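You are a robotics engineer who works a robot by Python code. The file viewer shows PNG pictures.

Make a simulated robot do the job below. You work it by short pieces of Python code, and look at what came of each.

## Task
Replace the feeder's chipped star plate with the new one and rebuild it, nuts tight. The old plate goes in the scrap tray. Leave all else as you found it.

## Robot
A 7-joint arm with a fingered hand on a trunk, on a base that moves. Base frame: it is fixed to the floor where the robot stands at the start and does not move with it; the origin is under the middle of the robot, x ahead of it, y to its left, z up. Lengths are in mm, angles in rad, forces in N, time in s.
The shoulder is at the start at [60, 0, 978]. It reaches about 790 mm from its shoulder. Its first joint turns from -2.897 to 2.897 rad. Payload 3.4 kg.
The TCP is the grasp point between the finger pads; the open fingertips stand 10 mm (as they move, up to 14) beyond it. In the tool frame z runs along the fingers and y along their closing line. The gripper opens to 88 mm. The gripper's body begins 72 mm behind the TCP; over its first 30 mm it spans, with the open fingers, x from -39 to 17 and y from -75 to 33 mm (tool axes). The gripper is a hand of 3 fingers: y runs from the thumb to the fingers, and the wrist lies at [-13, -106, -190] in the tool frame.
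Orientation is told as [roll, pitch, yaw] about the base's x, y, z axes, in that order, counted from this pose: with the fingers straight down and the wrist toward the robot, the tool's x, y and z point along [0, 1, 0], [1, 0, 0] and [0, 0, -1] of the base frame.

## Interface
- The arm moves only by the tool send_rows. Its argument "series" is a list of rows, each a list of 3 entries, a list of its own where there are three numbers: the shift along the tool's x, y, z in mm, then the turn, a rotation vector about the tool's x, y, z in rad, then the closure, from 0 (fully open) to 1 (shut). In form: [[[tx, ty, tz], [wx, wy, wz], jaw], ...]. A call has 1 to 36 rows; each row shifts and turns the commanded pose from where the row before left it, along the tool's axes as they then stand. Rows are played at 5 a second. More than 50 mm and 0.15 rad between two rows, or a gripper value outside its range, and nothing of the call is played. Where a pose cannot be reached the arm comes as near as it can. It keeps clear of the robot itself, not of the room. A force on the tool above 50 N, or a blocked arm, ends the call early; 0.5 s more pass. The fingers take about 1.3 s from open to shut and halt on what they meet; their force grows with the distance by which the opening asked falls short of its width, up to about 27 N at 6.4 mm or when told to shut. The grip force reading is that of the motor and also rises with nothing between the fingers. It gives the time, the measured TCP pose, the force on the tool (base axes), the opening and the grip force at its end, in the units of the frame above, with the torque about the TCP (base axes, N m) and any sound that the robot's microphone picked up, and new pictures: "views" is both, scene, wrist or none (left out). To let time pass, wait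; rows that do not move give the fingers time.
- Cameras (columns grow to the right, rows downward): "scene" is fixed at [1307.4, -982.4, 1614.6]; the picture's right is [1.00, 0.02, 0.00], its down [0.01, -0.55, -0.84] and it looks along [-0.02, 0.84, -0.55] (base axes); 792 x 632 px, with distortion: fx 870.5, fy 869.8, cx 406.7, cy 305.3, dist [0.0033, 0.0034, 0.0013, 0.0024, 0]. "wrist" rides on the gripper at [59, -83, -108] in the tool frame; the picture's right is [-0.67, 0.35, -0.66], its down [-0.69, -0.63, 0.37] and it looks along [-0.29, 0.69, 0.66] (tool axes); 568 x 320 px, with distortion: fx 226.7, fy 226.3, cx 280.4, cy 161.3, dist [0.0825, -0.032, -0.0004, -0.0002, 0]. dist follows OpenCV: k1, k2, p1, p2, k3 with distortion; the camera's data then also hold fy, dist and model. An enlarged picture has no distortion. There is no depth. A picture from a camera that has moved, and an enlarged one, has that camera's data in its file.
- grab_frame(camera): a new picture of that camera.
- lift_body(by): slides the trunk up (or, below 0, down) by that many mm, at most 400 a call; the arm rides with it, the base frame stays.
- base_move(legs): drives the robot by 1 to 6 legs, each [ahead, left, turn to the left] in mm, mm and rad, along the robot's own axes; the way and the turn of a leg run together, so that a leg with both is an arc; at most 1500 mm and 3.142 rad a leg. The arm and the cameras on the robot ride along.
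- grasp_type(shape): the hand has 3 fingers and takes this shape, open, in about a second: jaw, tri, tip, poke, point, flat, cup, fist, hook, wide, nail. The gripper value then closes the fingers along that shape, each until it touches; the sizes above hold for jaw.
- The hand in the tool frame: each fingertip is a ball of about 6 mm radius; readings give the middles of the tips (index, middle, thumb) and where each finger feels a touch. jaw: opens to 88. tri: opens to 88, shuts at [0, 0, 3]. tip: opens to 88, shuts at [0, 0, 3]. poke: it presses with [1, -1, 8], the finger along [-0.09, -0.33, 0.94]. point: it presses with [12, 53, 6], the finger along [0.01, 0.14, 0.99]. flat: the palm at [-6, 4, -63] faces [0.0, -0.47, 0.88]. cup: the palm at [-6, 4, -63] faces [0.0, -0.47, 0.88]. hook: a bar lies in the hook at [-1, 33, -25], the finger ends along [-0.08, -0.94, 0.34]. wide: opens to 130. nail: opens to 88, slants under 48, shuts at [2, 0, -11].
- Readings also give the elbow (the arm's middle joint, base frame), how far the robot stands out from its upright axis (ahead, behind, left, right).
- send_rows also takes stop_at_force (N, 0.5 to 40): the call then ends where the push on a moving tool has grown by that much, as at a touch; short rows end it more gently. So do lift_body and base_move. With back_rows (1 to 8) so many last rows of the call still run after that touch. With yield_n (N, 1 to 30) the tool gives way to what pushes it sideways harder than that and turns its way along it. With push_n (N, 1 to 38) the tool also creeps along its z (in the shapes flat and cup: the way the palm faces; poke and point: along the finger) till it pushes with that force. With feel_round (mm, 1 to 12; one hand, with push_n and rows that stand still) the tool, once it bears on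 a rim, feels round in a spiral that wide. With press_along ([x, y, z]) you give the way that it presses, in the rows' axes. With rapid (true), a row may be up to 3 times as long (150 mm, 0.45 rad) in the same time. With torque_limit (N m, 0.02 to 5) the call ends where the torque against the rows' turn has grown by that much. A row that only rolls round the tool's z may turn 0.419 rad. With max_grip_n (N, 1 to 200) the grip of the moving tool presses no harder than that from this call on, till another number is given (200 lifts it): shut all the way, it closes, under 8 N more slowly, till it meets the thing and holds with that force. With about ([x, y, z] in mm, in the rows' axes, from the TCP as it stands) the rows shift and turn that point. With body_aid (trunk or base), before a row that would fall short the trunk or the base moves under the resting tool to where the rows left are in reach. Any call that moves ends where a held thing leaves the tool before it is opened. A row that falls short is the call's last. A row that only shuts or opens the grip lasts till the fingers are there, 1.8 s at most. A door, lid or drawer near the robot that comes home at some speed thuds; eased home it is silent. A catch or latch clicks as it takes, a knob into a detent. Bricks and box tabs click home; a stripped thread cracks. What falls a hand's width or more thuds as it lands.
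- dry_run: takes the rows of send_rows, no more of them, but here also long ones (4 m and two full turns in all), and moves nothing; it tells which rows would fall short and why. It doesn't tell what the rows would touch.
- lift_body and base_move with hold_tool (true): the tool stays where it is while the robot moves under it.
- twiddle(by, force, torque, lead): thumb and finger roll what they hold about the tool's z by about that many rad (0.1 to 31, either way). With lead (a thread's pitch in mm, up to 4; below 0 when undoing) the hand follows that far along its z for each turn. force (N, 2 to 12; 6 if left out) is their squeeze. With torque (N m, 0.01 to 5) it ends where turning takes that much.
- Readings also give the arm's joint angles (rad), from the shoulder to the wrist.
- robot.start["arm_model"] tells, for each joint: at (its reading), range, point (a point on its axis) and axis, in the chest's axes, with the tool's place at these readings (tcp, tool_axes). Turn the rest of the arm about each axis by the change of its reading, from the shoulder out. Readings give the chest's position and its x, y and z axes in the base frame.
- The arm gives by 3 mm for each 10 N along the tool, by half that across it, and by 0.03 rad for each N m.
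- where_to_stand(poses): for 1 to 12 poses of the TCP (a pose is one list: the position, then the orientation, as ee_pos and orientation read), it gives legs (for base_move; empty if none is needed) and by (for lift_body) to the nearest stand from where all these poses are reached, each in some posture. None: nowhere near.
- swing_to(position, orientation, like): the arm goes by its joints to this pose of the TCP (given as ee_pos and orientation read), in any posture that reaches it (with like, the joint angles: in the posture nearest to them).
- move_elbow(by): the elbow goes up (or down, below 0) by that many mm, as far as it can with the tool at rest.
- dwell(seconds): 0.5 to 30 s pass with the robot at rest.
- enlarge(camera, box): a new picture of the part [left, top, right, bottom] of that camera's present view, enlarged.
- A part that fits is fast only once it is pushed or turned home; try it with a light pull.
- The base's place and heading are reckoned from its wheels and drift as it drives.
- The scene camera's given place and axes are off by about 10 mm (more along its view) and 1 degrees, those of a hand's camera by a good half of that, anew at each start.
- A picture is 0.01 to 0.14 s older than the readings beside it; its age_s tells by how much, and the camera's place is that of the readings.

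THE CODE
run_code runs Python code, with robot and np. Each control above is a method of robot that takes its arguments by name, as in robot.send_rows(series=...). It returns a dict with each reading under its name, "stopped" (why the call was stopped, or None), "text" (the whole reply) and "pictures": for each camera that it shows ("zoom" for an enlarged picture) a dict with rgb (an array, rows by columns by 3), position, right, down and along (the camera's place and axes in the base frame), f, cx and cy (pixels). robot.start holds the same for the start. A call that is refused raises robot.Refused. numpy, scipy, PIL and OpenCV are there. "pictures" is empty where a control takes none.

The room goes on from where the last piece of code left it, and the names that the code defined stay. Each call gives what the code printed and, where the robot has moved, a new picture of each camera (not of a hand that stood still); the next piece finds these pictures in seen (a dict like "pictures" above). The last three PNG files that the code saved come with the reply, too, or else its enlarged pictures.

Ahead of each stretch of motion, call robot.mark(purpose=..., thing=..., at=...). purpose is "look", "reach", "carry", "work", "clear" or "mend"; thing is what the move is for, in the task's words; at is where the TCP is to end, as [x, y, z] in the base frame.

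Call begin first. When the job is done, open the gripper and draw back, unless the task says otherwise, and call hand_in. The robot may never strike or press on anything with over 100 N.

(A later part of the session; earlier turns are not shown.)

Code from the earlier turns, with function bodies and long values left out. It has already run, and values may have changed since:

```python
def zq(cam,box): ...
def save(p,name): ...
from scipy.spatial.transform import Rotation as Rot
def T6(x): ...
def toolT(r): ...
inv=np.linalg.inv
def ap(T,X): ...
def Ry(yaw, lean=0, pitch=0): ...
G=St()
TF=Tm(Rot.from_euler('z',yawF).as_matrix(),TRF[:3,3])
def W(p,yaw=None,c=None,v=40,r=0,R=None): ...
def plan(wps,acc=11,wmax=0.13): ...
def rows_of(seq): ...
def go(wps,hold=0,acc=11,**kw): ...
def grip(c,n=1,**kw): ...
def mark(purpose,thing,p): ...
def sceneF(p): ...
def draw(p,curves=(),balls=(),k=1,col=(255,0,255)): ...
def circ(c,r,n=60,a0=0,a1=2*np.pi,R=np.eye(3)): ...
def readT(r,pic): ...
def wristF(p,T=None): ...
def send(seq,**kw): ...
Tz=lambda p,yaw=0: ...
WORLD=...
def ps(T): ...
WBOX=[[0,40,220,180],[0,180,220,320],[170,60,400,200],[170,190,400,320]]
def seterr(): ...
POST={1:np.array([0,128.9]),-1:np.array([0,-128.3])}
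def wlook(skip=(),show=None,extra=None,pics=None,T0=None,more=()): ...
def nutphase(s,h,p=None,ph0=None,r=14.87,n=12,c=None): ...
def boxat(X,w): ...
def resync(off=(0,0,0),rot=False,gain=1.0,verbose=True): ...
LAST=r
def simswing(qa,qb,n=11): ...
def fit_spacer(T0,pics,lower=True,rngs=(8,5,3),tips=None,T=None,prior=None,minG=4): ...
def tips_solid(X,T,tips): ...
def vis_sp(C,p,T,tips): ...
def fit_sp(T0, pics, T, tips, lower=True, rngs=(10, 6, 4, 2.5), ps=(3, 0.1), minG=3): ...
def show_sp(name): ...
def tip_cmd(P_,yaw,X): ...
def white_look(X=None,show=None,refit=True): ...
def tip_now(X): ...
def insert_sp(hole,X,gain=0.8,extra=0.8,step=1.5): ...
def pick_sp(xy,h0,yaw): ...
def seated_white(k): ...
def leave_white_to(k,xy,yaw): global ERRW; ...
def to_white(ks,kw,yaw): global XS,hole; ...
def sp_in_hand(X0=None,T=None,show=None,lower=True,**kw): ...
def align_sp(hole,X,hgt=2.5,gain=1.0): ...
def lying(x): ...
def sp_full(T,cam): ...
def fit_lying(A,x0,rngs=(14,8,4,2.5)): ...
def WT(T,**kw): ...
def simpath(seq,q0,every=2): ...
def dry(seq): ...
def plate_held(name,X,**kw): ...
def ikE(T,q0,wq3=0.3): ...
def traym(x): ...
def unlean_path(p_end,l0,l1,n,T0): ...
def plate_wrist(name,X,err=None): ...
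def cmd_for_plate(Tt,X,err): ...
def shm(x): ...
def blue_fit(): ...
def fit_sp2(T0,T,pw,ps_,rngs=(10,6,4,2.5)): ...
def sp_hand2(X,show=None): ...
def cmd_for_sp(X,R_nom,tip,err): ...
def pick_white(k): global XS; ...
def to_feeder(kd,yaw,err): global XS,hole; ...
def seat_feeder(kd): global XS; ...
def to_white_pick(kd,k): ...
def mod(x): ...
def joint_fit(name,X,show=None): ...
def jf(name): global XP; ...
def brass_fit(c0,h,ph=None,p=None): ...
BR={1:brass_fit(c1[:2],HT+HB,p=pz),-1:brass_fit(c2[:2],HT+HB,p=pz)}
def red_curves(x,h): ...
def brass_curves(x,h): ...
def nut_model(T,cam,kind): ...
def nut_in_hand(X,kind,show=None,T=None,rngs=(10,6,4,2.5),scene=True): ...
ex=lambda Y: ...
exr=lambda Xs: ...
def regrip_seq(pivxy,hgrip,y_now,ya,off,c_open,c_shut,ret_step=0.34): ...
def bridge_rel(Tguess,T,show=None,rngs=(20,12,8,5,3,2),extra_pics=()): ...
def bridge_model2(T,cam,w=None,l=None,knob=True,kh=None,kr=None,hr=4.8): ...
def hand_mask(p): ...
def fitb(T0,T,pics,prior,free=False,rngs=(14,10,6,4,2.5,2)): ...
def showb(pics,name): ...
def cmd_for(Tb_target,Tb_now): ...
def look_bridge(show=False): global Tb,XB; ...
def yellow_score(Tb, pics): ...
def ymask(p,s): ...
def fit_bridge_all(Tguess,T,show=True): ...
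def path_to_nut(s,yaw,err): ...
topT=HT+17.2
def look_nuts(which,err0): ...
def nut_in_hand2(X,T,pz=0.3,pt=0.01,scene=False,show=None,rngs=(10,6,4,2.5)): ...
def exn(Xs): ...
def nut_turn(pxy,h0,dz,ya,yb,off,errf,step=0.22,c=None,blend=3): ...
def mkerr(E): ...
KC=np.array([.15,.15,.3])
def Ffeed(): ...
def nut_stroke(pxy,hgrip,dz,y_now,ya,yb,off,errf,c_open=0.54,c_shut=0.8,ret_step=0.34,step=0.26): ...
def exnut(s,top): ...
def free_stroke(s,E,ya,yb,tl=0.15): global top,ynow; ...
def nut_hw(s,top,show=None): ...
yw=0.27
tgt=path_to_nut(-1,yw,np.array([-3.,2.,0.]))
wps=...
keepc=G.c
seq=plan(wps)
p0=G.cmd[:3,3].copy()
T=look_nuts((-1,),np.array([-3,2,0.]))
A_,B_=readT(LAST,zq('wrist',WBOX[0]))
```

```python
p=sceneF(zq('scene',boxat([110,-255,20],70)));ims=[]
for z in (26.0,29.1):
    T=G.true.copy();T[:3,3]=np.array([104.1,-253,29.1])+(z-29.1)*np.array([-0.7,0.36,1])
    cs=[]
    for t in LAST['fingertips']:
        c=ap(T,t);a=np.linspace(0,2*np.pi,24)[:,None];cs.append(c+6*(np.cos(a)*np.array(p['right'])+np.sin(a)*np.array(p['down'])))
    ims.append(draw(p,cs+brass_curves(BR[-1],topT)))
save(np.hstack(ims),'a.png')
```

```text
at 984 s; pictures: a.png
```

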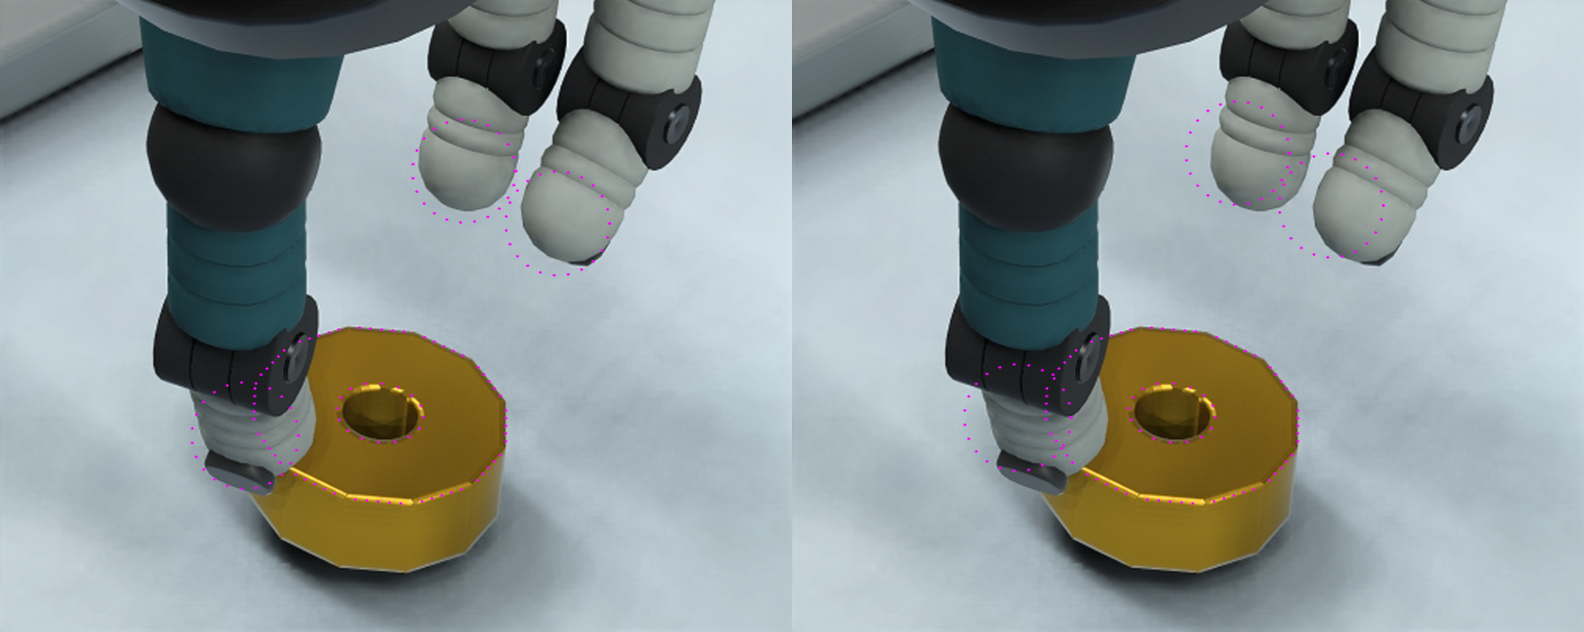

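```python
G.true[:3,3]=[106.5,-254.3,25.8];seterr()
p=G.cmd[:3,3]+[0.3,0,-20.8]
mark('reach','brass nut',p)
r=go([W(p,yaw=yw,v=12)],stop_at_force=5)
if not r['stopped']: r=grip(0.8,max_grip_n=10)
G.true=G.true.copy();G.true[:3,3]=G.cmd[:3,3]+G.err
XN=inv(G.true)@Tz([BR[-1][1],BR[-1][2],topT])@T6([0,0,0,0,0,BR[-1][0]]);print(XN[:3,3])
XN=nut_in_hand2(XN,G.true,pz=0.05,pt=0.003,scene=False,show='b.png')
p0=G.cmd[:3,3].copy()
for YR in (1.6,1.3):
    tgt=np.array([*POST[-1],157.])-Ry(YR)@XN[:3,3]-[-1,1,0];print(tgt)
    wps=[W(p0+[0,0,30],yaw=yw,v=20,r=15),W([85,-235,172],yaw=0.55,r=70),W([8,-138,172],yaw=YR-0.15,r=14),W(tgt,yaw=YR,v=25)]
    seq=plan(wps);print(len(seq));dry(seq);q=simpath(seq,LAST['joint angles'],4)
```

```text
t 985.6 | cmd [ 109.5 -255.7    5.8] rpy [0.   0.   0.27] | read [ 110.2 -253.1    4.4] rpy [0.003 0.002 0.274] | F [ 0.8 -0.2  0.2] M [-0.01  0.01  0.  ] | w 41.3 gf 0.0 | stop None
    fingertips: [[4.7, 27.3, 3.3], [-8.6, 26.0, 3.1], [0.3, -27.2, 2.0]] ; joint angles: [1.307, 1.417, 1.515, 1.122, -1.063, 1.033, -0.597] ; joints allow a turn about the tool's z of: [2.269, -0.349] ; trunk travel left (down, up): [-452.0, 138.0]
t 986.8 | cmd [ 109.5 -255.7    5.8] rpy [0.   0.   0.27] | read [ 110.2 -253.1    4.6] rpy [0.003 0.002 0.274] | F [-0.   0.8  0.4] M [ 0.02 -0.02  0.01] | w 25.4 gf 6.9 | stop None
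    mean force: [-0.03, 0.15, -0.12] ; fingertips: [[5.0, 17.9, 2.4], [-9.5, 19.0, 3.0], [-0.6, -17.7, 2.1]] ; touch: [[5.2, 13.3, 2.7], [-7.0, 15.5, 3.2], [0.9, -13.0, 2.0]] ; joint angles: [1.307, 1.417, 1.515, 1.122, -1.063, 1.033, -0.597] ; joints allow a turn about the tool's z of: [2.269, -0.349] ; trunk travel left (down, up): [-452.0, 138.0]
[-1.043  0.579 -2.597]
brass top [ 108.26 -255.7     7.58] axis [ 0.005 -0.003  1.   ] yaw 0.526 | in hand [-1.8  1.  -2.6] (46, 39, 0.24)
[  -0.721 -130.38   154.423]
16
every row is in reach
fingertips at the last pose, as now bent (base frame): [[1261.0, -108.0, 982.0], [1272.0, -97.0, 982.0], [1288.0, -133.0, 983.0]]
0 [ 109. -256.   11.] [ 1.3   1.41  1.52  1.11 -1.06  1.05 -0.6 ] dq 0.01 e 0.0 [-282. -189.  186.]
4 [  94. -243.  118.] [ 1.24  1.27  1.66  0.94 -0.94  1.34 -0.75] dq 0.12 e 0.0 [-271. -174.  226.]
8 [  53. -194.  172.] [ 1.2   1.23  1.79  0.86 -0.82  1.69 -1.09] dq 0.08 e 0.0 [-262. -164.  241.]
12 [  10. -141.  170.] [ 1.22  1.26  1.86  1.04 -0.75  1.9  -1.34] dq 0.06 e 0.0 [-268. -170.  234.]
15 [  -1. -130.  154.] [ 1.22  1.3   1.86  1.1  -0.75  1.95 -1.44] dq 0.01 e 0.0 [-267. -173.  226.]
[  -0.963 -129.823  154.423]
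14
every row is in reach
fingertips at the last pose, as now bent (base frame): [[1264.0, -103.0, 981.0], [1278.0, -97.0, 981.0], [1282.0, -135.0, 982.0]]
0 [ 109. -256.   11.] [ 1.31  1.41  1.52  1.11 -1.06  1.04 -0.6 ] dq 0.01 e 0.0 [-282. -189.  186.]
4 [  95. -244.  114.] [ 1.25  1.28  1.66  0.95 -0.94  1.33 -0.75] dq 0.12 e 0.0 [-271. -175.  224.]
8 [  40. -179.  172.] [ 1.31  1.23  1.82  1.06 -0.8   1.62 -0.99] dq 0.09 e 0.0 [-288. -175.  242.]
12 [   0. -131.  156.] [ 1.37  1.29  1.89  1.28 -0.74  1.73 -1.17] dq 0.04 e 0.0 [-302. -185.  227.]
13 [  -1. -130.  154.] [ 1.37  1.3   1.88  1.29 -0.74  1.74 -1.18] dq 0.01 e 0.0 [-302. -186.  226.]
at 987 s; pictures: scene, wrist, b.png
```

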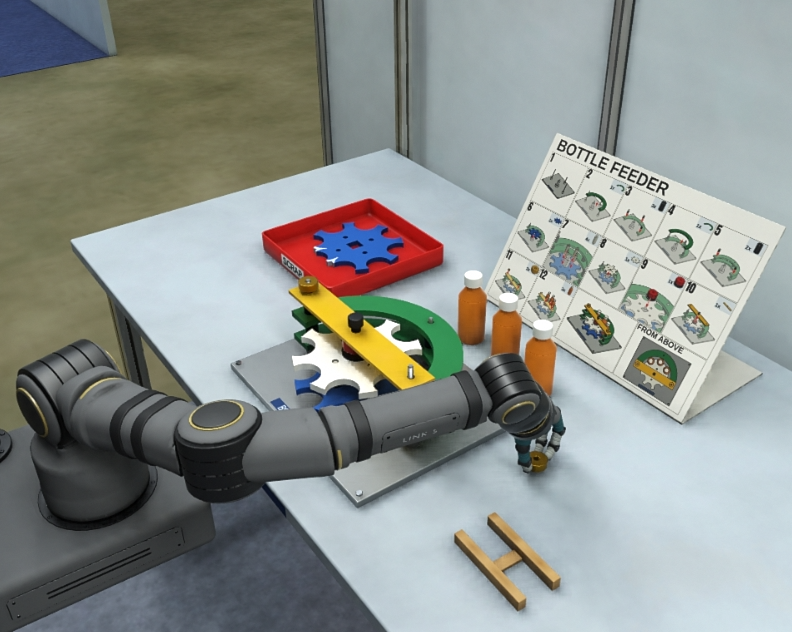

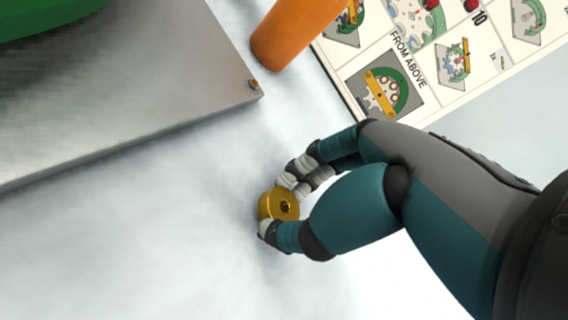

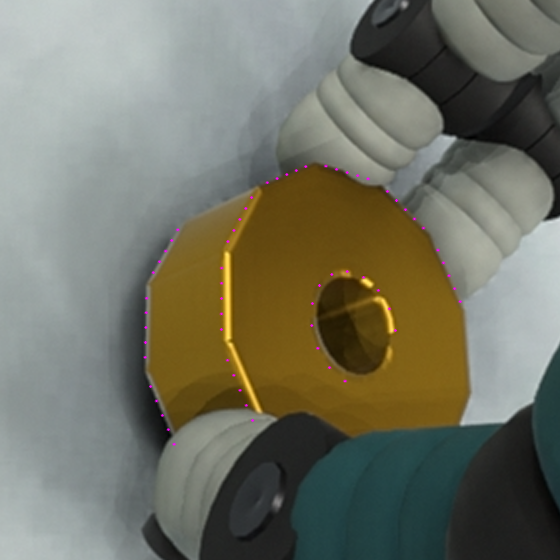

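```python
YR=1.6
tgt=np.array([*POST[-1],156.])-Ry(YR)@XN[:3,3]-[-1,0,-1];print(tgt)
wps=[W(p0+[0,0,30],yaw=yw,v=16,r=15),W([85,-235,172],yaw=0.55,r=70),W([8,-138,172],yaw=YR-0.15,r=14),W(tgt,yaw=YR,v=25)]
seq=plan(wps)
mark('carry','brass nut',tgt)
r=send(seq+[seq[-1]])
G.err=np.array([-1,0,-1.]);wlook(skip=('old',),extra=exn,show='a.png');seterr()
XN2=nut_in_hand2(XN,G.true,pz=0.2,pt=0.02)
Tn=G.true@XN2;print('bottom',ap(Tn,[0,0,-17.2]))
p=wristF(zq('wrist',[220,170,330,245]),G.true)
save(draw(p,[circ([*POST[-1],h],3.95,24) for h in (113,120,127)]+[circ([*POST[-1],131.4],2.9,16)]+nut_model(G.true@XN2,p['position'],'brass')),'c.png')
```

```text
[  -0.721 -129.38   154.423]
t 990.5 | cmd [  -0.7 -129.4  154.4] rpy [0.  0.  1.6] | read [  -1.6 -127.   153.9] rpy [ 0.003 -0.002  1.602] | F [ 0.4 -0.8 -1. ] M [0.01 0.02 0.01] | w 22.8 gf 9.5 | stop None
    fingertips: [[5.0, 17.9, 2.4], [-8.8, 18.5, 3.0], [-0.2, -16.6, 2.3]] ; touch: [[4.7, 14.3, 3.0], [-7.4, 15.5, 3.4], [0.9, -12.8, 2.6]] ; joint angles: [1.255, 1.241, 1.77, 1.134, -0.661, 1.897, -1.477] ; joints allow a turn about the tool's z of: [4.538, -0.175] ; trunk travel left (down, up): [-452.0, 138.0]
TRUE [  -2.  -128.4  152.9] rpy [-0.001 -0.002  1.602] true-cmd [-1.328  0.986 -1.544  0.002 -0.001  0.002] | true-read [-0.5 -1.4 -1.1] [-1.5 -0.1 -0. ] sd [0.05 0.04 0.11] (401, 358, 0.18) coarse [-0.75 -0.75  1.5 ]
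brass top [  -0.43 -127.51  155.47] axis [0.034 0.065 0.997] yaw 1.828 | in hand [-1.6  0.8 -2.6] (47, 45, 0.35)
bottom [  -1.017 -128.635  138.319]
at 991 s; pictures: scene, wrist, a.png, c.png
```

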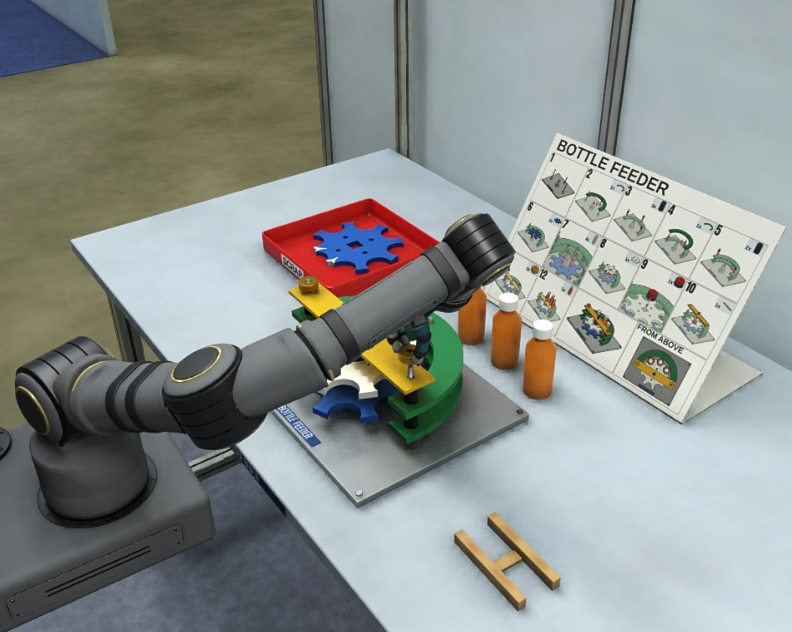

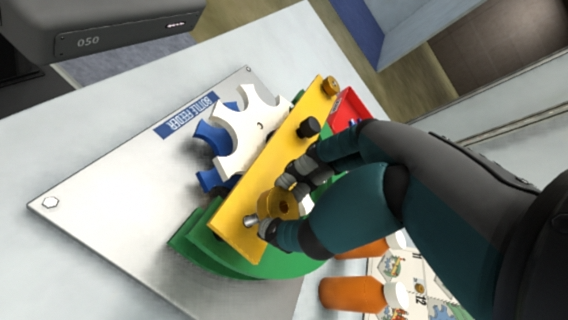

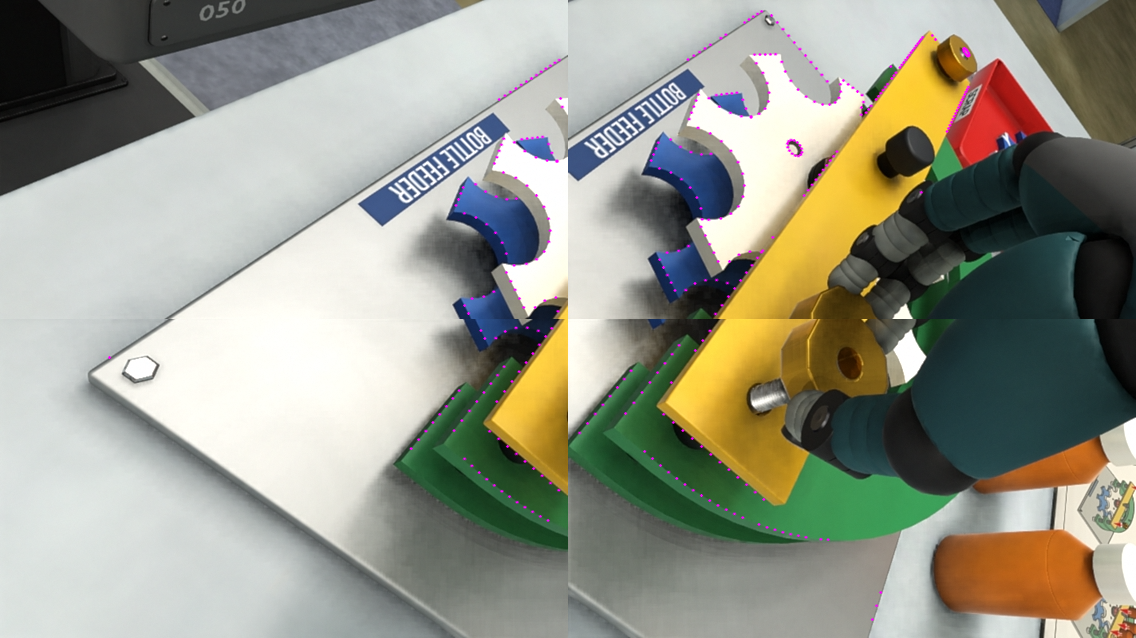

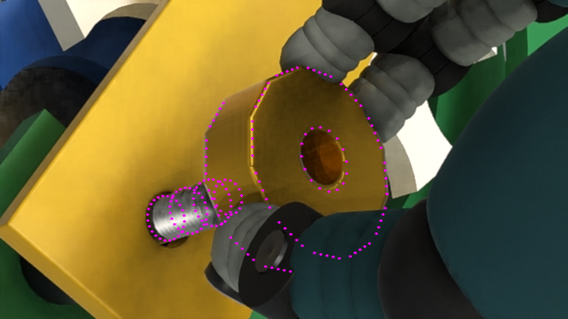

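```python
XN2=nut_in_hand2(XN,G.true,pz=1,pt=0.04,scene=True,show='b.png')
Tn=G.true@XN2;print('bottom',ap(Tn,[0,0,-17.2]))
p=sceneF(zq('scene',boxat([0,-128,140],60)))
save(draw(p,[circ([*POST[-1],131.4],2.9,16)]+nut_model(Tn,p['position'],'brass')),'c.png')
```

```text
brass top [   0.64 -125.89  152.9 ] axis [0.05  0.02  0.999] yaw 2.383 | in hand [-2.8  2.4 -0. ] (89, 70, 0.54)
bottom [  -0.225 -126.237  135.721]
at 991 s; pictures: b.png, c.png
```

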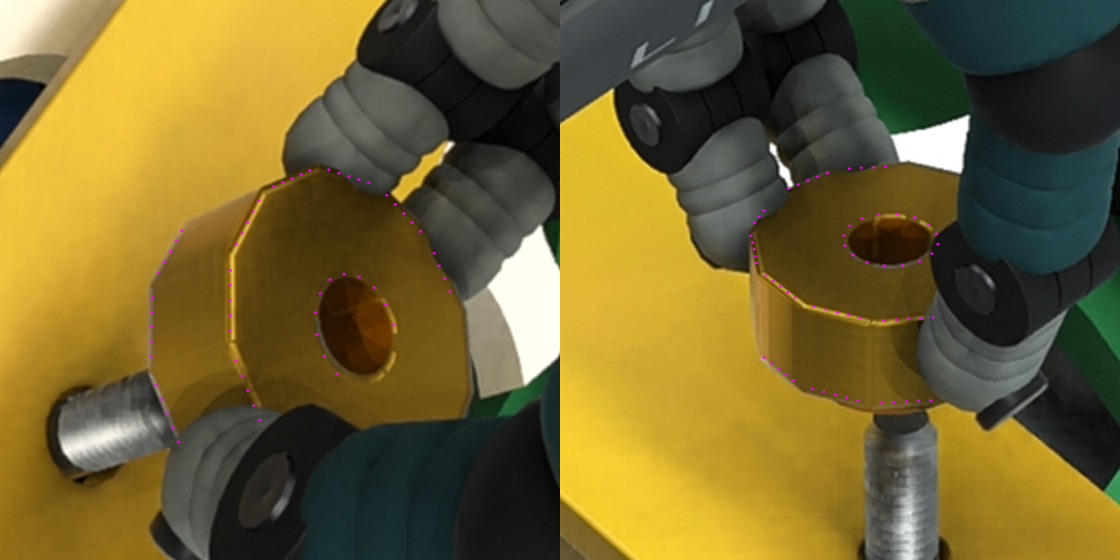

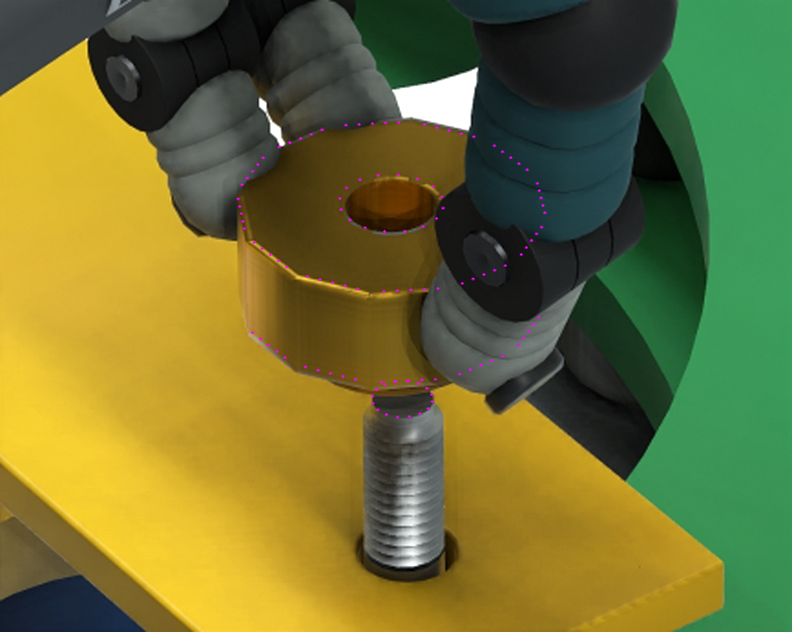

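```python
p0=G.cmd[:3,3].copy();seq=[]
for d in [1,3,5,6.5,8,10,12,14,16,17.5,19,20,21,22,23]:
    T_=G.cmd.copy();T_[:3,3]=p0+[0.5*min(1,d/3),-0.7*min(1,d/3),-d];seq.append((T_,G.c))
mark('carry','brass nut',seq[-3][0][:3,3])
r=send(seq,stop_at_force=3)
wlook(skip=('old',),extra=exn);seterr()
print(ap(inv(G.true),[*POST[-1],134.5]))
print(nutphase(-1,134.5))
```

```text
t 992.4 | cmd [  -0.2 -130.1  147. ] rpy [0.  0.  1.6] | read [   0.2 -129.6  147. ] rpy [ 0.003 -0.002  1.602] | F [-0.1 -0.1  1.9] M [ 0.   -0.01 -0.02] | w 22.3 gf 10.8 | stop stopped in row 7: the force on the tool changed by as much as was asked; the commanded pose now lies on the row's line, as far along as the tool got
    fingertips: [[5.0, 17.9, 2.4], [-8.8, 18.5, 3.0], [1.3, -17.6, 2.7]] ; touch: [[4.6, 14.1, 3.5], [-7.1, 15.3, 3.1], [0.4, -13.0, 3.0]] ; joint angles: [1.255, 1.25, 1.761, 1.138, -0.667, 1.888, -1.484] ; joints allow a turn about the tool's z of: [4.538, -0.175] ; trunk travel left (down, up): [-454.0, 136.0] ; stopped in row 7: the force on the tool changed by as much as was asked; the commanded pose now lies on the row's line, as far along as the tool got
TRUE [  -0.8 -129.2  147.3] rpy [-0.001 -0.002  1.603] true-cmd [-0.601  0.927  0.227  0.002 -0.001  0.003] | true-read [-1.1  0.4  0.2] [0.  1.3 0.4] sd [0.05 0.04 0.11] (402, 366, 0.18) coarse [0.   0.   2.25]
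[-0.838  0.797 12.779]
(array([134.663,   0.244,   0.084,  -0.057]), (13, 9, 0.5))
at 992 s; pictures: scene, wrist, 1556_zoom.png, 1557_zoom.png, 1558_zoom.png
```

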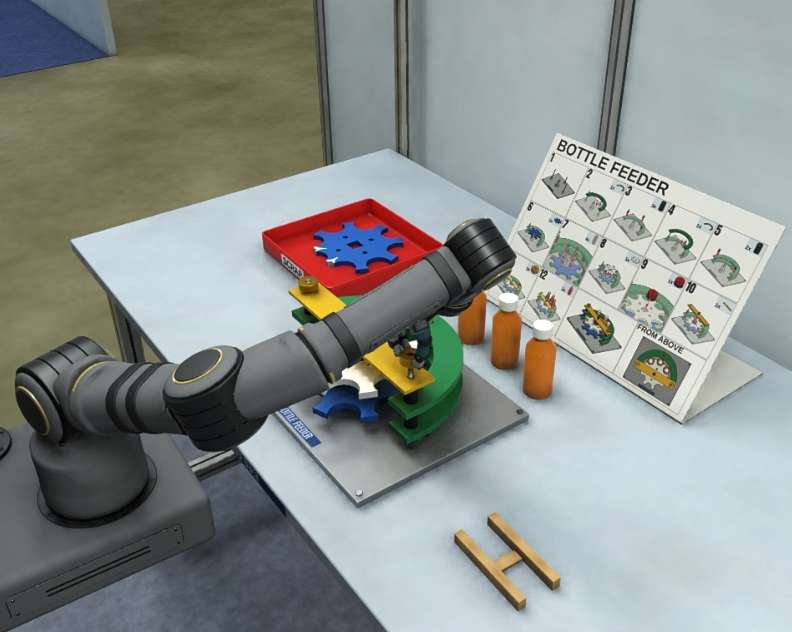

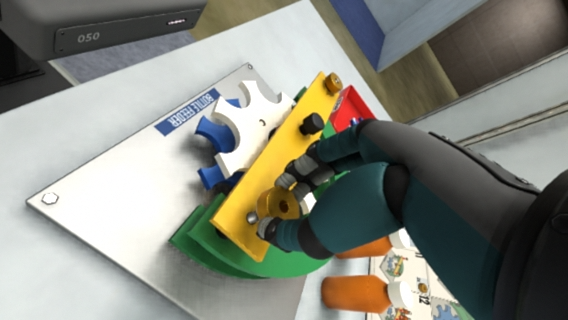

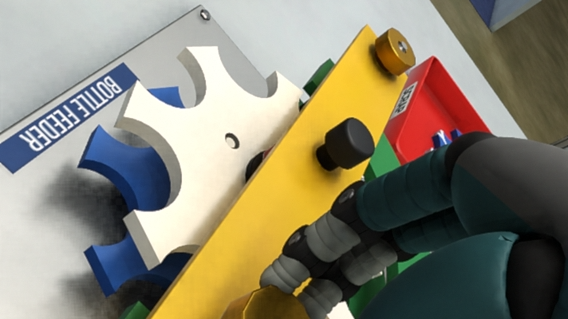

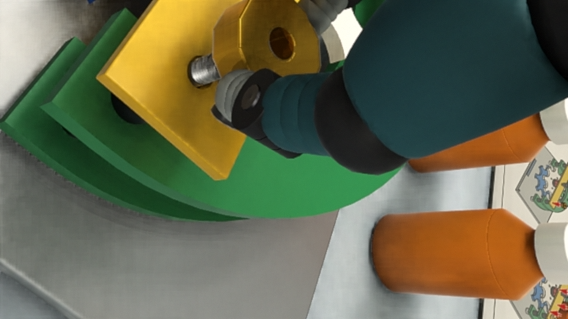

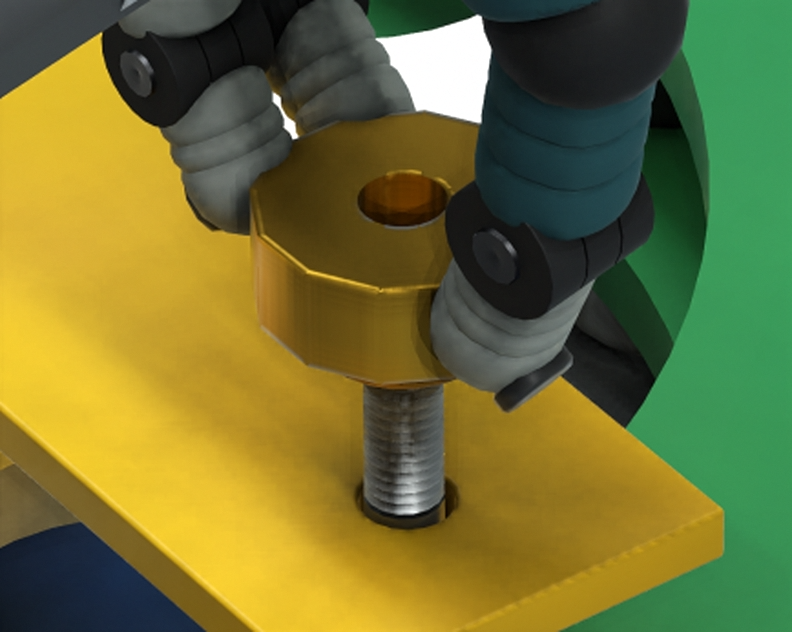

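```python
for h in (146.8,147.8,148.6):
    X=XN2.copy();Tn=G.true@X;Tn[:3,3]=[0.7,-127.3,h];Tn[:3,:3]=Rot.from_euler('z',1.85).as_matrix()
    Xf=nut_in_hand2(inv(G.true)@Tn,G.true,pz=0.03,pt=0.03,scene=True,show='b.png' if h==147.8 else None)
    Tn=G.true@Xf;print('  bottom',ap(Tn,[0,0,-17.2]).round(2))
    if h==147.8: Tk=Tn
p=sceneF(zq('scene',boxat([0,-128,135],45)))
save(draw(p,[circ([*POST[-1],131.4],2.9,16),circ([*POST[-1],113],3.95,16)]+nut_model(Tk,p['position'],'brass')),'c.png')
p=wristF(zq('wrist',[230,180,320,240]),G.true)
save(draw(p,[circ([*POST[-1],h],3.95,24) for h in (113,120)]+[circ([*POST[-1],131.4],2.9,16)]+nut_model(Tk,p['position'],'brass')),'a.png')
```

```text
brass top [   1.93 -125.83  146.8 ] axis [0.046 0.018 0.999] yaw 1.842 | in hand [-2.9  3.2  0.5] (72, 53, 0.43)
  bottom [   1.14 -126.14  129.63]
brass top [   1.56 -127.12  147.79] axis [0.036 0.018 0.999] yaw 2.363 | in hand [-2.4  2.  -0.5] (78, 56, 0.5)
  bottom [   0.95 -127.43  130.61]
brass top [   1.24 -127.72  148.59] axis [0.018 0.005 1.   ] yaw 1.829 | in hand [-2.1  1.4 -1.3] (70, 56, 0.49)
  bottom [   0.92 -127.81  131.39]
at 992 s; pictures: b.png, c.png, a.png
```

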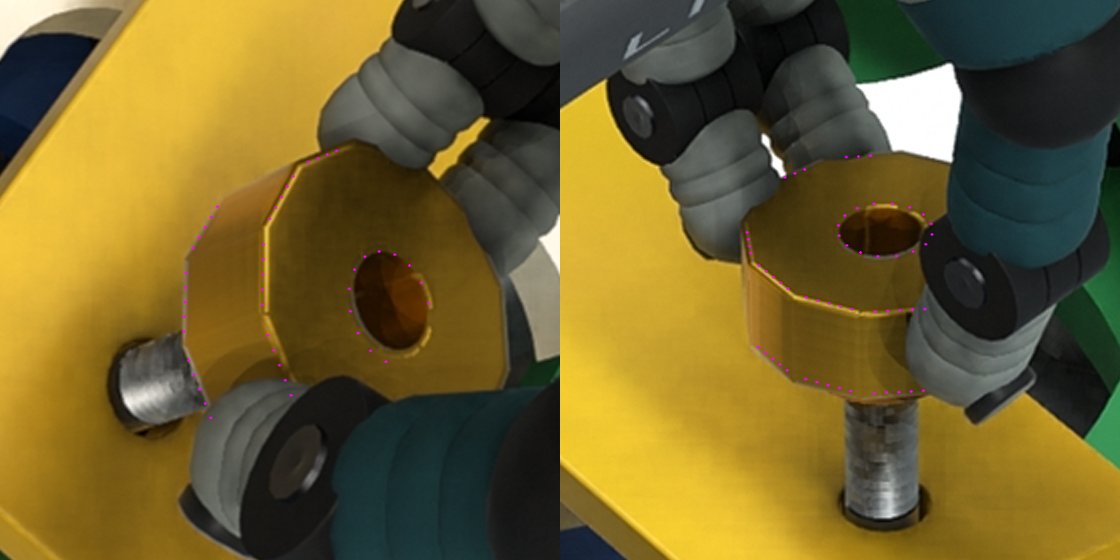

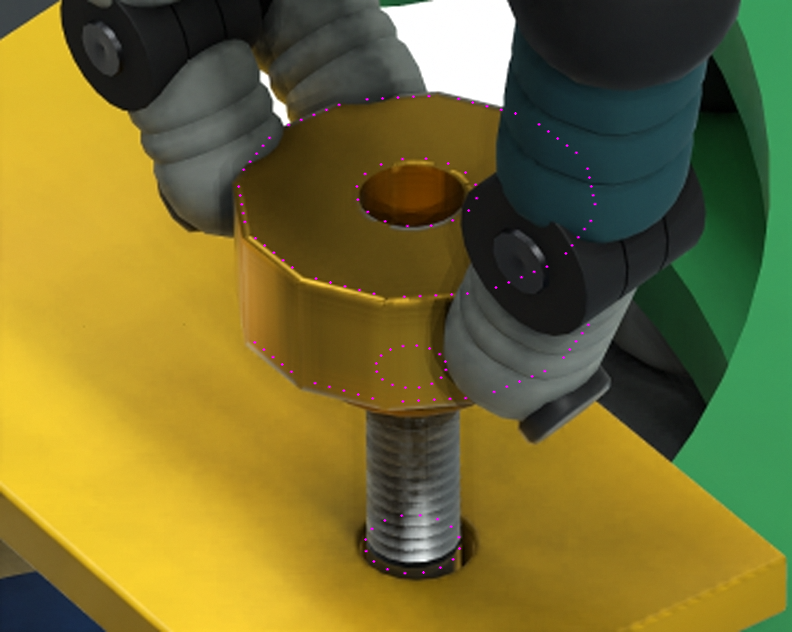

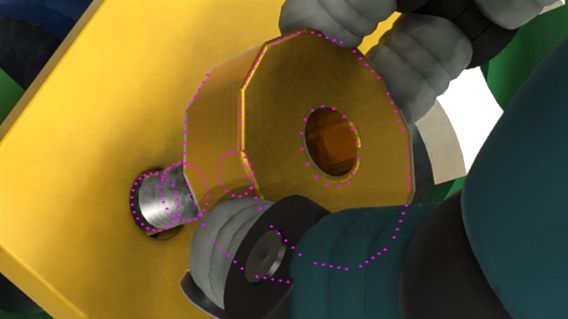

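```python
p0=G.cmd[:3,3].copy();seq=[]
for f_,d in [(.6,-0.3),(1,0),(1,1),(1,2.5),(1,4),(1,6),(1,8),(1,10),(1,11.5),(1,12.7),(1,13.8),(1,14.8),(1,15.6)]:
    T_=G.cmd.copy();T_[:3,3]=p0+[-1.1*f_,-1.3*f_,-d];seq.append((T_,G.c))
mark('carry','brass nut',seq[-3][0][:3,3])
r=send(seq,stop_at_force=3.5)
G.err=np.array([-0.8,0.8,-0.7]);wlook(skip=('old',),extra=exn);seterr()
print(ap(inv(G.true),[*POST[-1],134.5]))
print(nutphase(-1,134.5))
```

```text
t 995.5 | cmd [  -1.3 -131.4  133.6] rpy [0.  0.  1.6] | read [  -1.9 -130.3  133.6] rpy [ 0.003 -0.004  1.602] | F [0.4 0.2 1.7] M [ 0.   -0.01 -0.02] | w 23.1 gf 9.3 | stop stopped in row 13: the force on the tool changed by as much as was asked; the commanded pose now lies on the row's line, as far along as the tool got
    fingertips: [[5.0, 17.9, 2.4], [-8.8, 18.5, 3.0], [1.4, -16.3, 3.2]] ; touch: [[4.9, 13.4, 2.9], [-7.1, 14.6, 2.9], [0.5, -13.1, 1.9]] ; joint angles: [1.278, 1.267, 1.745, 1.175, -0.674, 1.862, -1.496] ; joints allow a turn about the tool's z of: [4.538, -0.349] ; trunk travel left (down, up): [-454.0, 136.0] ; stopped in row 13: the force on the tool changed by as much as was asked; the commanded pose now lies on the row's line, as far along as the tool got
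TRUE [  -2.1 -130.8  134.4] rpy [-0.    -0.003  1.603] true-cmd [-0.811  0.557  0.764  0.003 -0.     0.003] | true-read [-0.3 -0.6  0.8] [-1.2  1.7  0.6] sd [0.05 0.04 0.1 ] (373, 347, 0.16) coarse [-0.75 -0.75  2.25]
[-2.211  2.453 -0.078]
(array([134.417,   0.271,   0.046,  -0.024]), (23, 20, 0.22))
at 996 s; pictures: scene, wrist, 1571_zoom.png, 1572_zoom.png, 1573_zoom.png
```

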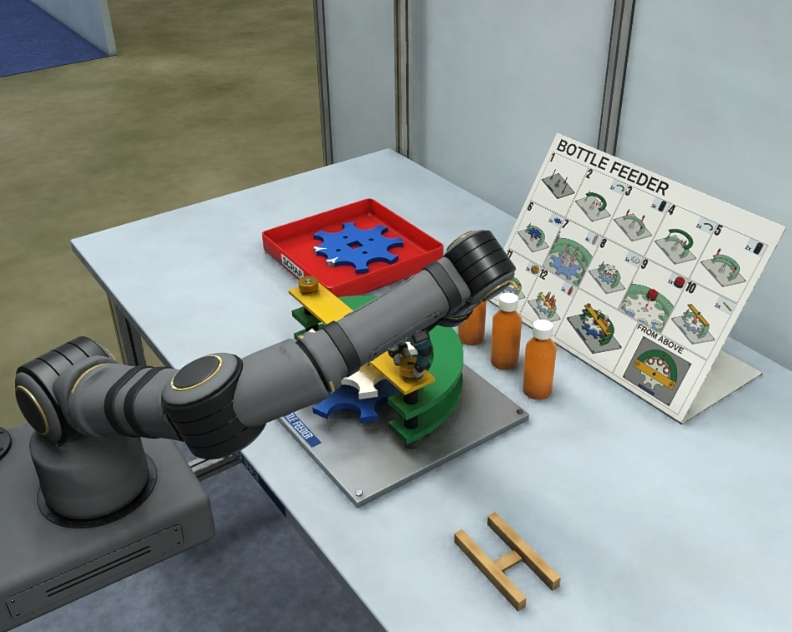

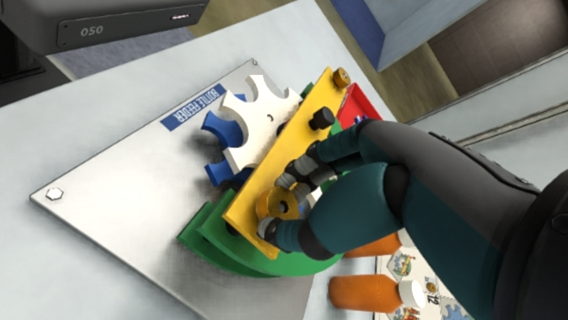

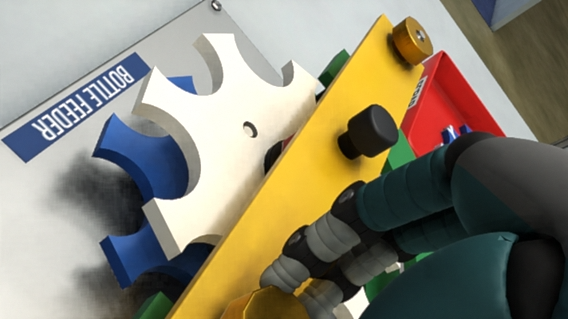

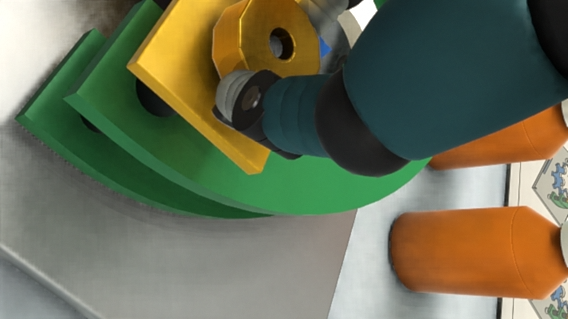

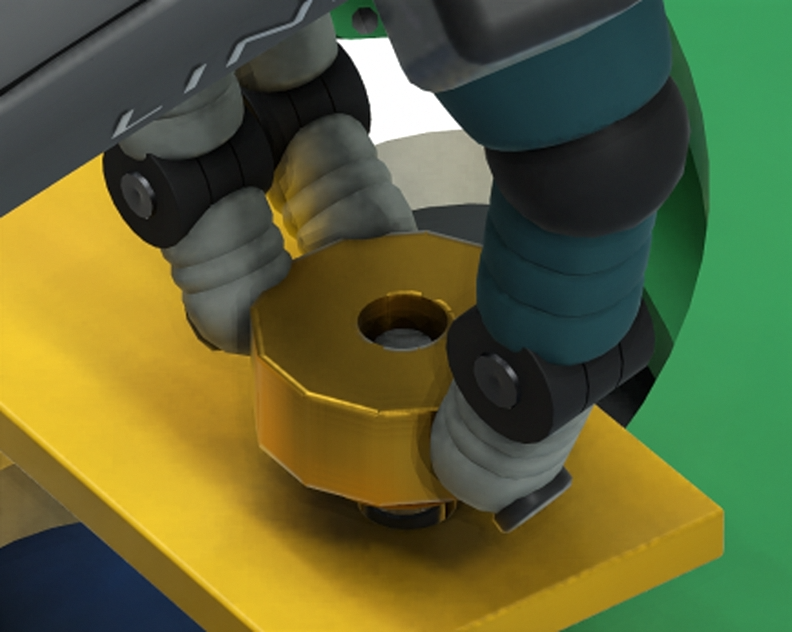

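```python
e0=G.true[:3,3]-Ffeed()*KC-G.cmd[:3,3];print(e0)
ER={1.6:e0.copy(),-2.2:e0+[0.6,1.2,-0.3]}
offb=np.array([-2.1,2.3,3.])
s2=nut_turn(POST[-1],G.true[2,3]-3-0.6,-0.9,1.6,-2.2,offb,mkerr(ER),step=0.2)
t=robot.dry_run(series=rows_of(s2))['text'];print(t);simpath(s2,LAST['joint angles'],3)
assert t.startswith('every row is in reach')
mark('work','brass nut',s2[-1][0][:3,3])
r=send(s2,torque_limit=0.15)
top=134.48-3.8/2/np.pi*1.25;ynow=-2.2
G.err=ER[-2.2].copy();wlook(skip=('old',),extra=exnut(-1,top))
e=G.true[:3,3]-Ffeed()*KC-G.cmd[:3,3];print('unloaded err',e,'nut in tool',ap(inv(G.true),[*POST[-1],top]))
print(top,nutphase(-1,top),nut_hw(-1,top))
```

```text
[-0.87   0.527  0.254]
every row is in reach
fingertips at the last pose, as now bent (base frame): [[1284.0, -133.0, 962.0], [1270.0, -133.0, 962.0], [1279.0, -98.0, 963.0]]
0 [  -2. -131.  134.] [ 1.32  1.26  1.75  1.22 -0.66  1.79 -1.42] dq 0.08 e 0.0 [-290. -179.  232.]
3 [  -2. -130.  133.] [ 1.62  1.18  1.78  1.57 -0.67  1.36 -0.92] dq 0.17 e 0.0 [-360. -186.  252.]
6 [  -2. -128.  133.] [ 1.87  0.96  1.79  1.87 -0.72  0.95 -0.34] dq 0.21 e 0.0 [-411. -153.  303.]
9 [  -1. -127.  133.] [ 2.1   0.53  1.87  2.05 -0.74  0.68  0.34] dq 0.23 e 0.0 [-411.  -67.  376.]
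12 [   1. -127.  133.] [ 2.27  0.18  2.06  2.03 -0.76  0.77  1.05] dq 0.22 e 0.0 [-370.   12.  405.]
15 [   2. -127.  133.] [ 2.33 -0.19  2.07  1.84 -0.51  1.03  1.45] dq 0.13 e 0.0 [-304.   78.  399.]
18 [   3. -129.  133.] [ 2.54 -0.53  2.11  1.53 -0.2   1.4   1.72] dq 0.13 e 0.0 [-232.  107.  362.]
19 [   3. -129.  133.] [ 2.58 -0.58  2.12  1.47 -0.15  1.47  1.77] dq 0.07 e 0.0 [-221.  107.  355.]
t 1000.0 | cmd [   3.3 -129.4  133. ] rpy [ 0.   0.  -2.2] | read [   2.8 -127.9  132.9] rpy [ 0.001 -0.002 -2.202] | F [-2.9 -2.  -0.6] M [-0.02  0.05  0.01] | w 23.5 gf 10.5 | stop None
    fingertips: [[5.5, 19.0, 2.9], [-9.8, 18.9, 3.4], [1.8, -16.1, 3.0]] ; touch: [[3.8, 14.9, 3.4], [-6.9, 15.6, 3.4], [1.3, -12.6, 2.5]] ; joint angles: [2.55, -0.6, 2.073, 1.48, -0.119, 1.459, 1.752] ; joints allow a turn about the tool's z of: [0.698, -4.014] ; trunk travel left (down, up): [-454.0, 136.0]
TRUE [   3.3 -126.7  133. ] rpy [ 0.004 -0.003 -2.199] true-cmd [-0.044  2.665  0.059 -0.005 -0.002  0.001] | true-read [0.5 1.1 0.1] [-1.2  2.7 -0.4] sd [0.05 0.05 0.09] (204, 201, 0.24) coarse [-0.75  0.75 -0.75]
unloaded err [0.384 2.963 0.239] nut in tool [-1.731  3.192 -0.703]
133.7240140203135 (array([133.778,   0.072,  -0.007,   0.005]), (12, 11, 0.25)) ((np.float64(134.73), np.float64(0.024), array([-0.  ,  0.01])), (33, 25, 0.68))
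at 1000 s; pictures: scene, wrist, 1580_zoom.png, 1581_zoom.png, 1582_zoom.png
```

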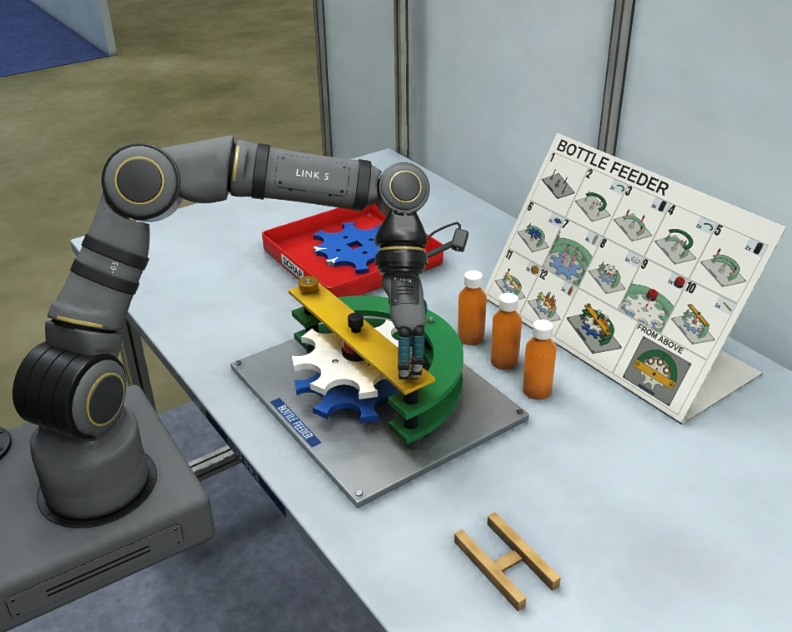

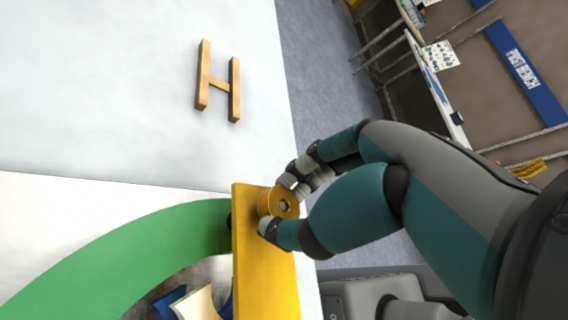

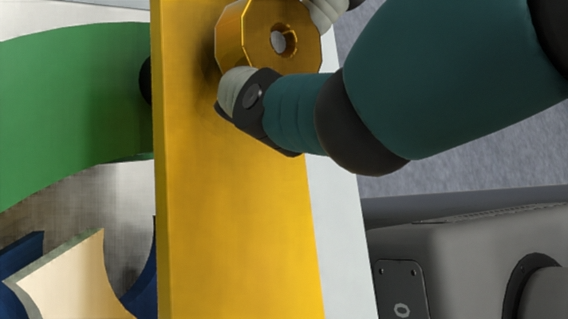

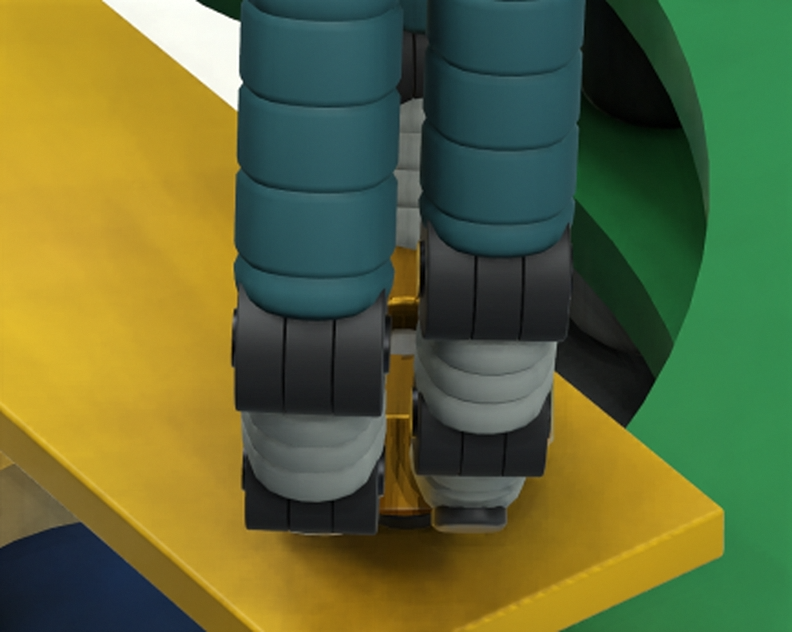

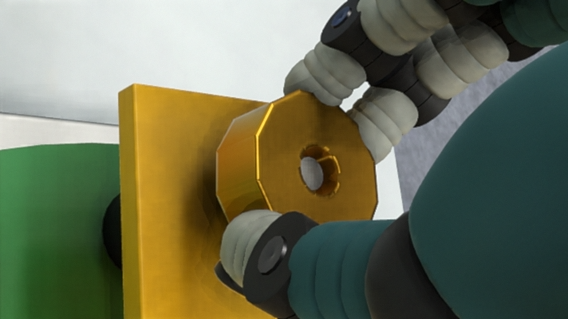

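```python
ER[-2.2]=np.array([0.3,2.7,0.1])
offb=np.array([-1.2,1.3,3.])
for k in range(3):
    r,e,f=free_stroke(-1,ER,1.55,-2.2)
    hw=nut_hw(-1,top);print('wrist',hw)
    d=e-ER[-2.2]
    if r['stopped'] or np.linalg.norm(Ffeed())>9 or abs(hw[0][0]-0.4-top)>1.0 or np.abs(d).max()>3: break
    G.cmd[:3,3]+=0.7*d
```

```text
t 1008.5 | cmd [   1.4 -130.7  130.6] rpy [ 0.   0.  -2.2] | read [   1.6 -130.6  131.1] rpy [-0.005 -0.001 -2.201] | F [ 2.8 -2.5  0.9] M [-0.04 -0.02  0.07] | w 24.0 gf 9.9 | stop None
    fingertips: [[4.8, 16.2, 3.1], [-9.4, 16.9, 3.5], [0.7, -17.5, 2.5]] ; touch: [[4.2, 13.4, 2.8], [-7.6, 14.2, 2.7], [-0.2, -14.0, 2.0]] ; joint angles: [2.543, -0.614, 2.053, 1.484, -0.103, 1.456, 1.737] ; joints allow a turn about the tool's z of: [0.698, -4.014] ; trunk travel left (down, up): [-454.0, 136.0]
TRUE [   2.4 -128.   130.8] rpy [-0.001 -0.004 -2.198] true-cmd [ 1.01   2.704  0.262 -0.002  0.003  0.002] | true-read [ 0.8  2.7 -0.3] [-1.4  1.7  0.9] sd [0.05 0.05 0.09] (198, 193, 0.27) coarse [0.   2.25 0.  ]
unloaded err [ 0.59  3.07 -0.01] model [0.3 2.7 0.1] | nut in tool [-1.8  1.7 -2.1] | top expected 132.98 (array([133.337,   0.23 ,   0.055,  -0.039]), (8, 7, 0.25)) elbow [-217.  112.  353.]
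wrist ((np.float64(133.54), np.float64(0.272), array([0.01, 0.04])), (37, 32, 0.49))
t 1017.5 | cmd [   1.4 -130.7  129.8] rpy [ 0.   0.  -2.2] | read [   1.1 -129.2  131.9] rpy [-0.001  0.004 -2.198] | F [-2.3 -1.   0.4] M [ 0.03 -0.01  0.02] | w 24.0 gf 7.1 | stop None
    fingertips: [[4.7, 17.5, 3.4], [-9.4, 16.9, 3.5], [-0.2, -18.6, 2.3]] ; touch: [[5.2, 13.7, 2.8], [-7.7, 14.1, 3.2], [-0.5, -12.5, 0.8]] ; joint angles: [2.534, -0.606, 2.047, 1.494, -0.105, 1.447, 1.74] ; joints allow a turn about the tool's z of: [0.698, -4.014] ; trunk travel left (down, up): [-454.0, 136.0]
TRUE [   1.6 -127.8  131.4] rpy [ 0.004  0.001 -2.197] true-cmd [ 0.177  2.902  1.541 -0.002 -0.004  0.003] | true-read [ 0.5  1.5 -0.6] [-0.5  2.4 -1.1] sd [0.04 0.05 0.09] (193, 188, 0.25) coarse [0.   2.25 0.  ]
unloaded err [0.52 3.06 1.42] model [0.3 2.7 0.1] | nut in tool [-1.   1.4 -0.9] | top expected 132.23 (array([132.517,   0.293,   0.052,  -0.036]), (6, 6, 0.1)) elbow [-217.  116.  355.]
wrist ((np.float64(132.58), np.float64(0.354), array([-0.02,  0.01])), (32, 24, 0.27))
t 1026.4 | cmd [   1.4 -130.7  129.1] rpy [ 0.   0.  -2.2] | read [  -0.9 -129.8  130.5] rpy [ 0.     0.    -2.196] | F [-2.3 -0.   0.9] M [-0.01 -0.01  0.03] | w 22.0 gf 8.7 | stop None
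    fingertips: [[4.9, 16.3, 3.0], [-9.3, 16.4, 2.6], [1.0, -18.0, 1.9]] ; touch: [[4.5, 14.0, 3.0], [-6.2, 12.5, 2.7], [1.7, -14.0, 1.8]] ; joint angles: [2.52, -0.616, 2.026, 1.499, -0.093, 1.443, 1.728] ; joints allow a turn about the tool's z of: [0.698, -4.014] ; trunk travel left (down, up): [-454.0, 136.0]
TRUE [   0.9 -127.4  130.5] rpy [ 0.004 -0.002 -2.194] true-cmd [-0.521  3.236  1.446 -0.004 -0.002  0.006] | true-read [ 1.8  2.3 -0. ] [-1.2  1.7 -0.3] sd [0.04 0.05 0.09] (200, 189, 0.26) coarse [-0.75  2.25 -0.75]
unloaded err [-0.18  3.24  1.18] model [0.3 2.7 0.1] | nut in tool [-0.2  1.3 -1. ] | top expected 131.49 (array([131.432,  -0.016,   0.008,  -0.001]), (9, 8, 0.18)) elbow [-219.  118.  352.]
wrist ((np.float64(132.92), np.float64(0.251), array([-0.01,  0.04])), (39, 30, 0.36))
at 1026 s; pictures: scene, wrist, 1608_zoom.png, 1609_zoom.png, 1610_zoom.png
```

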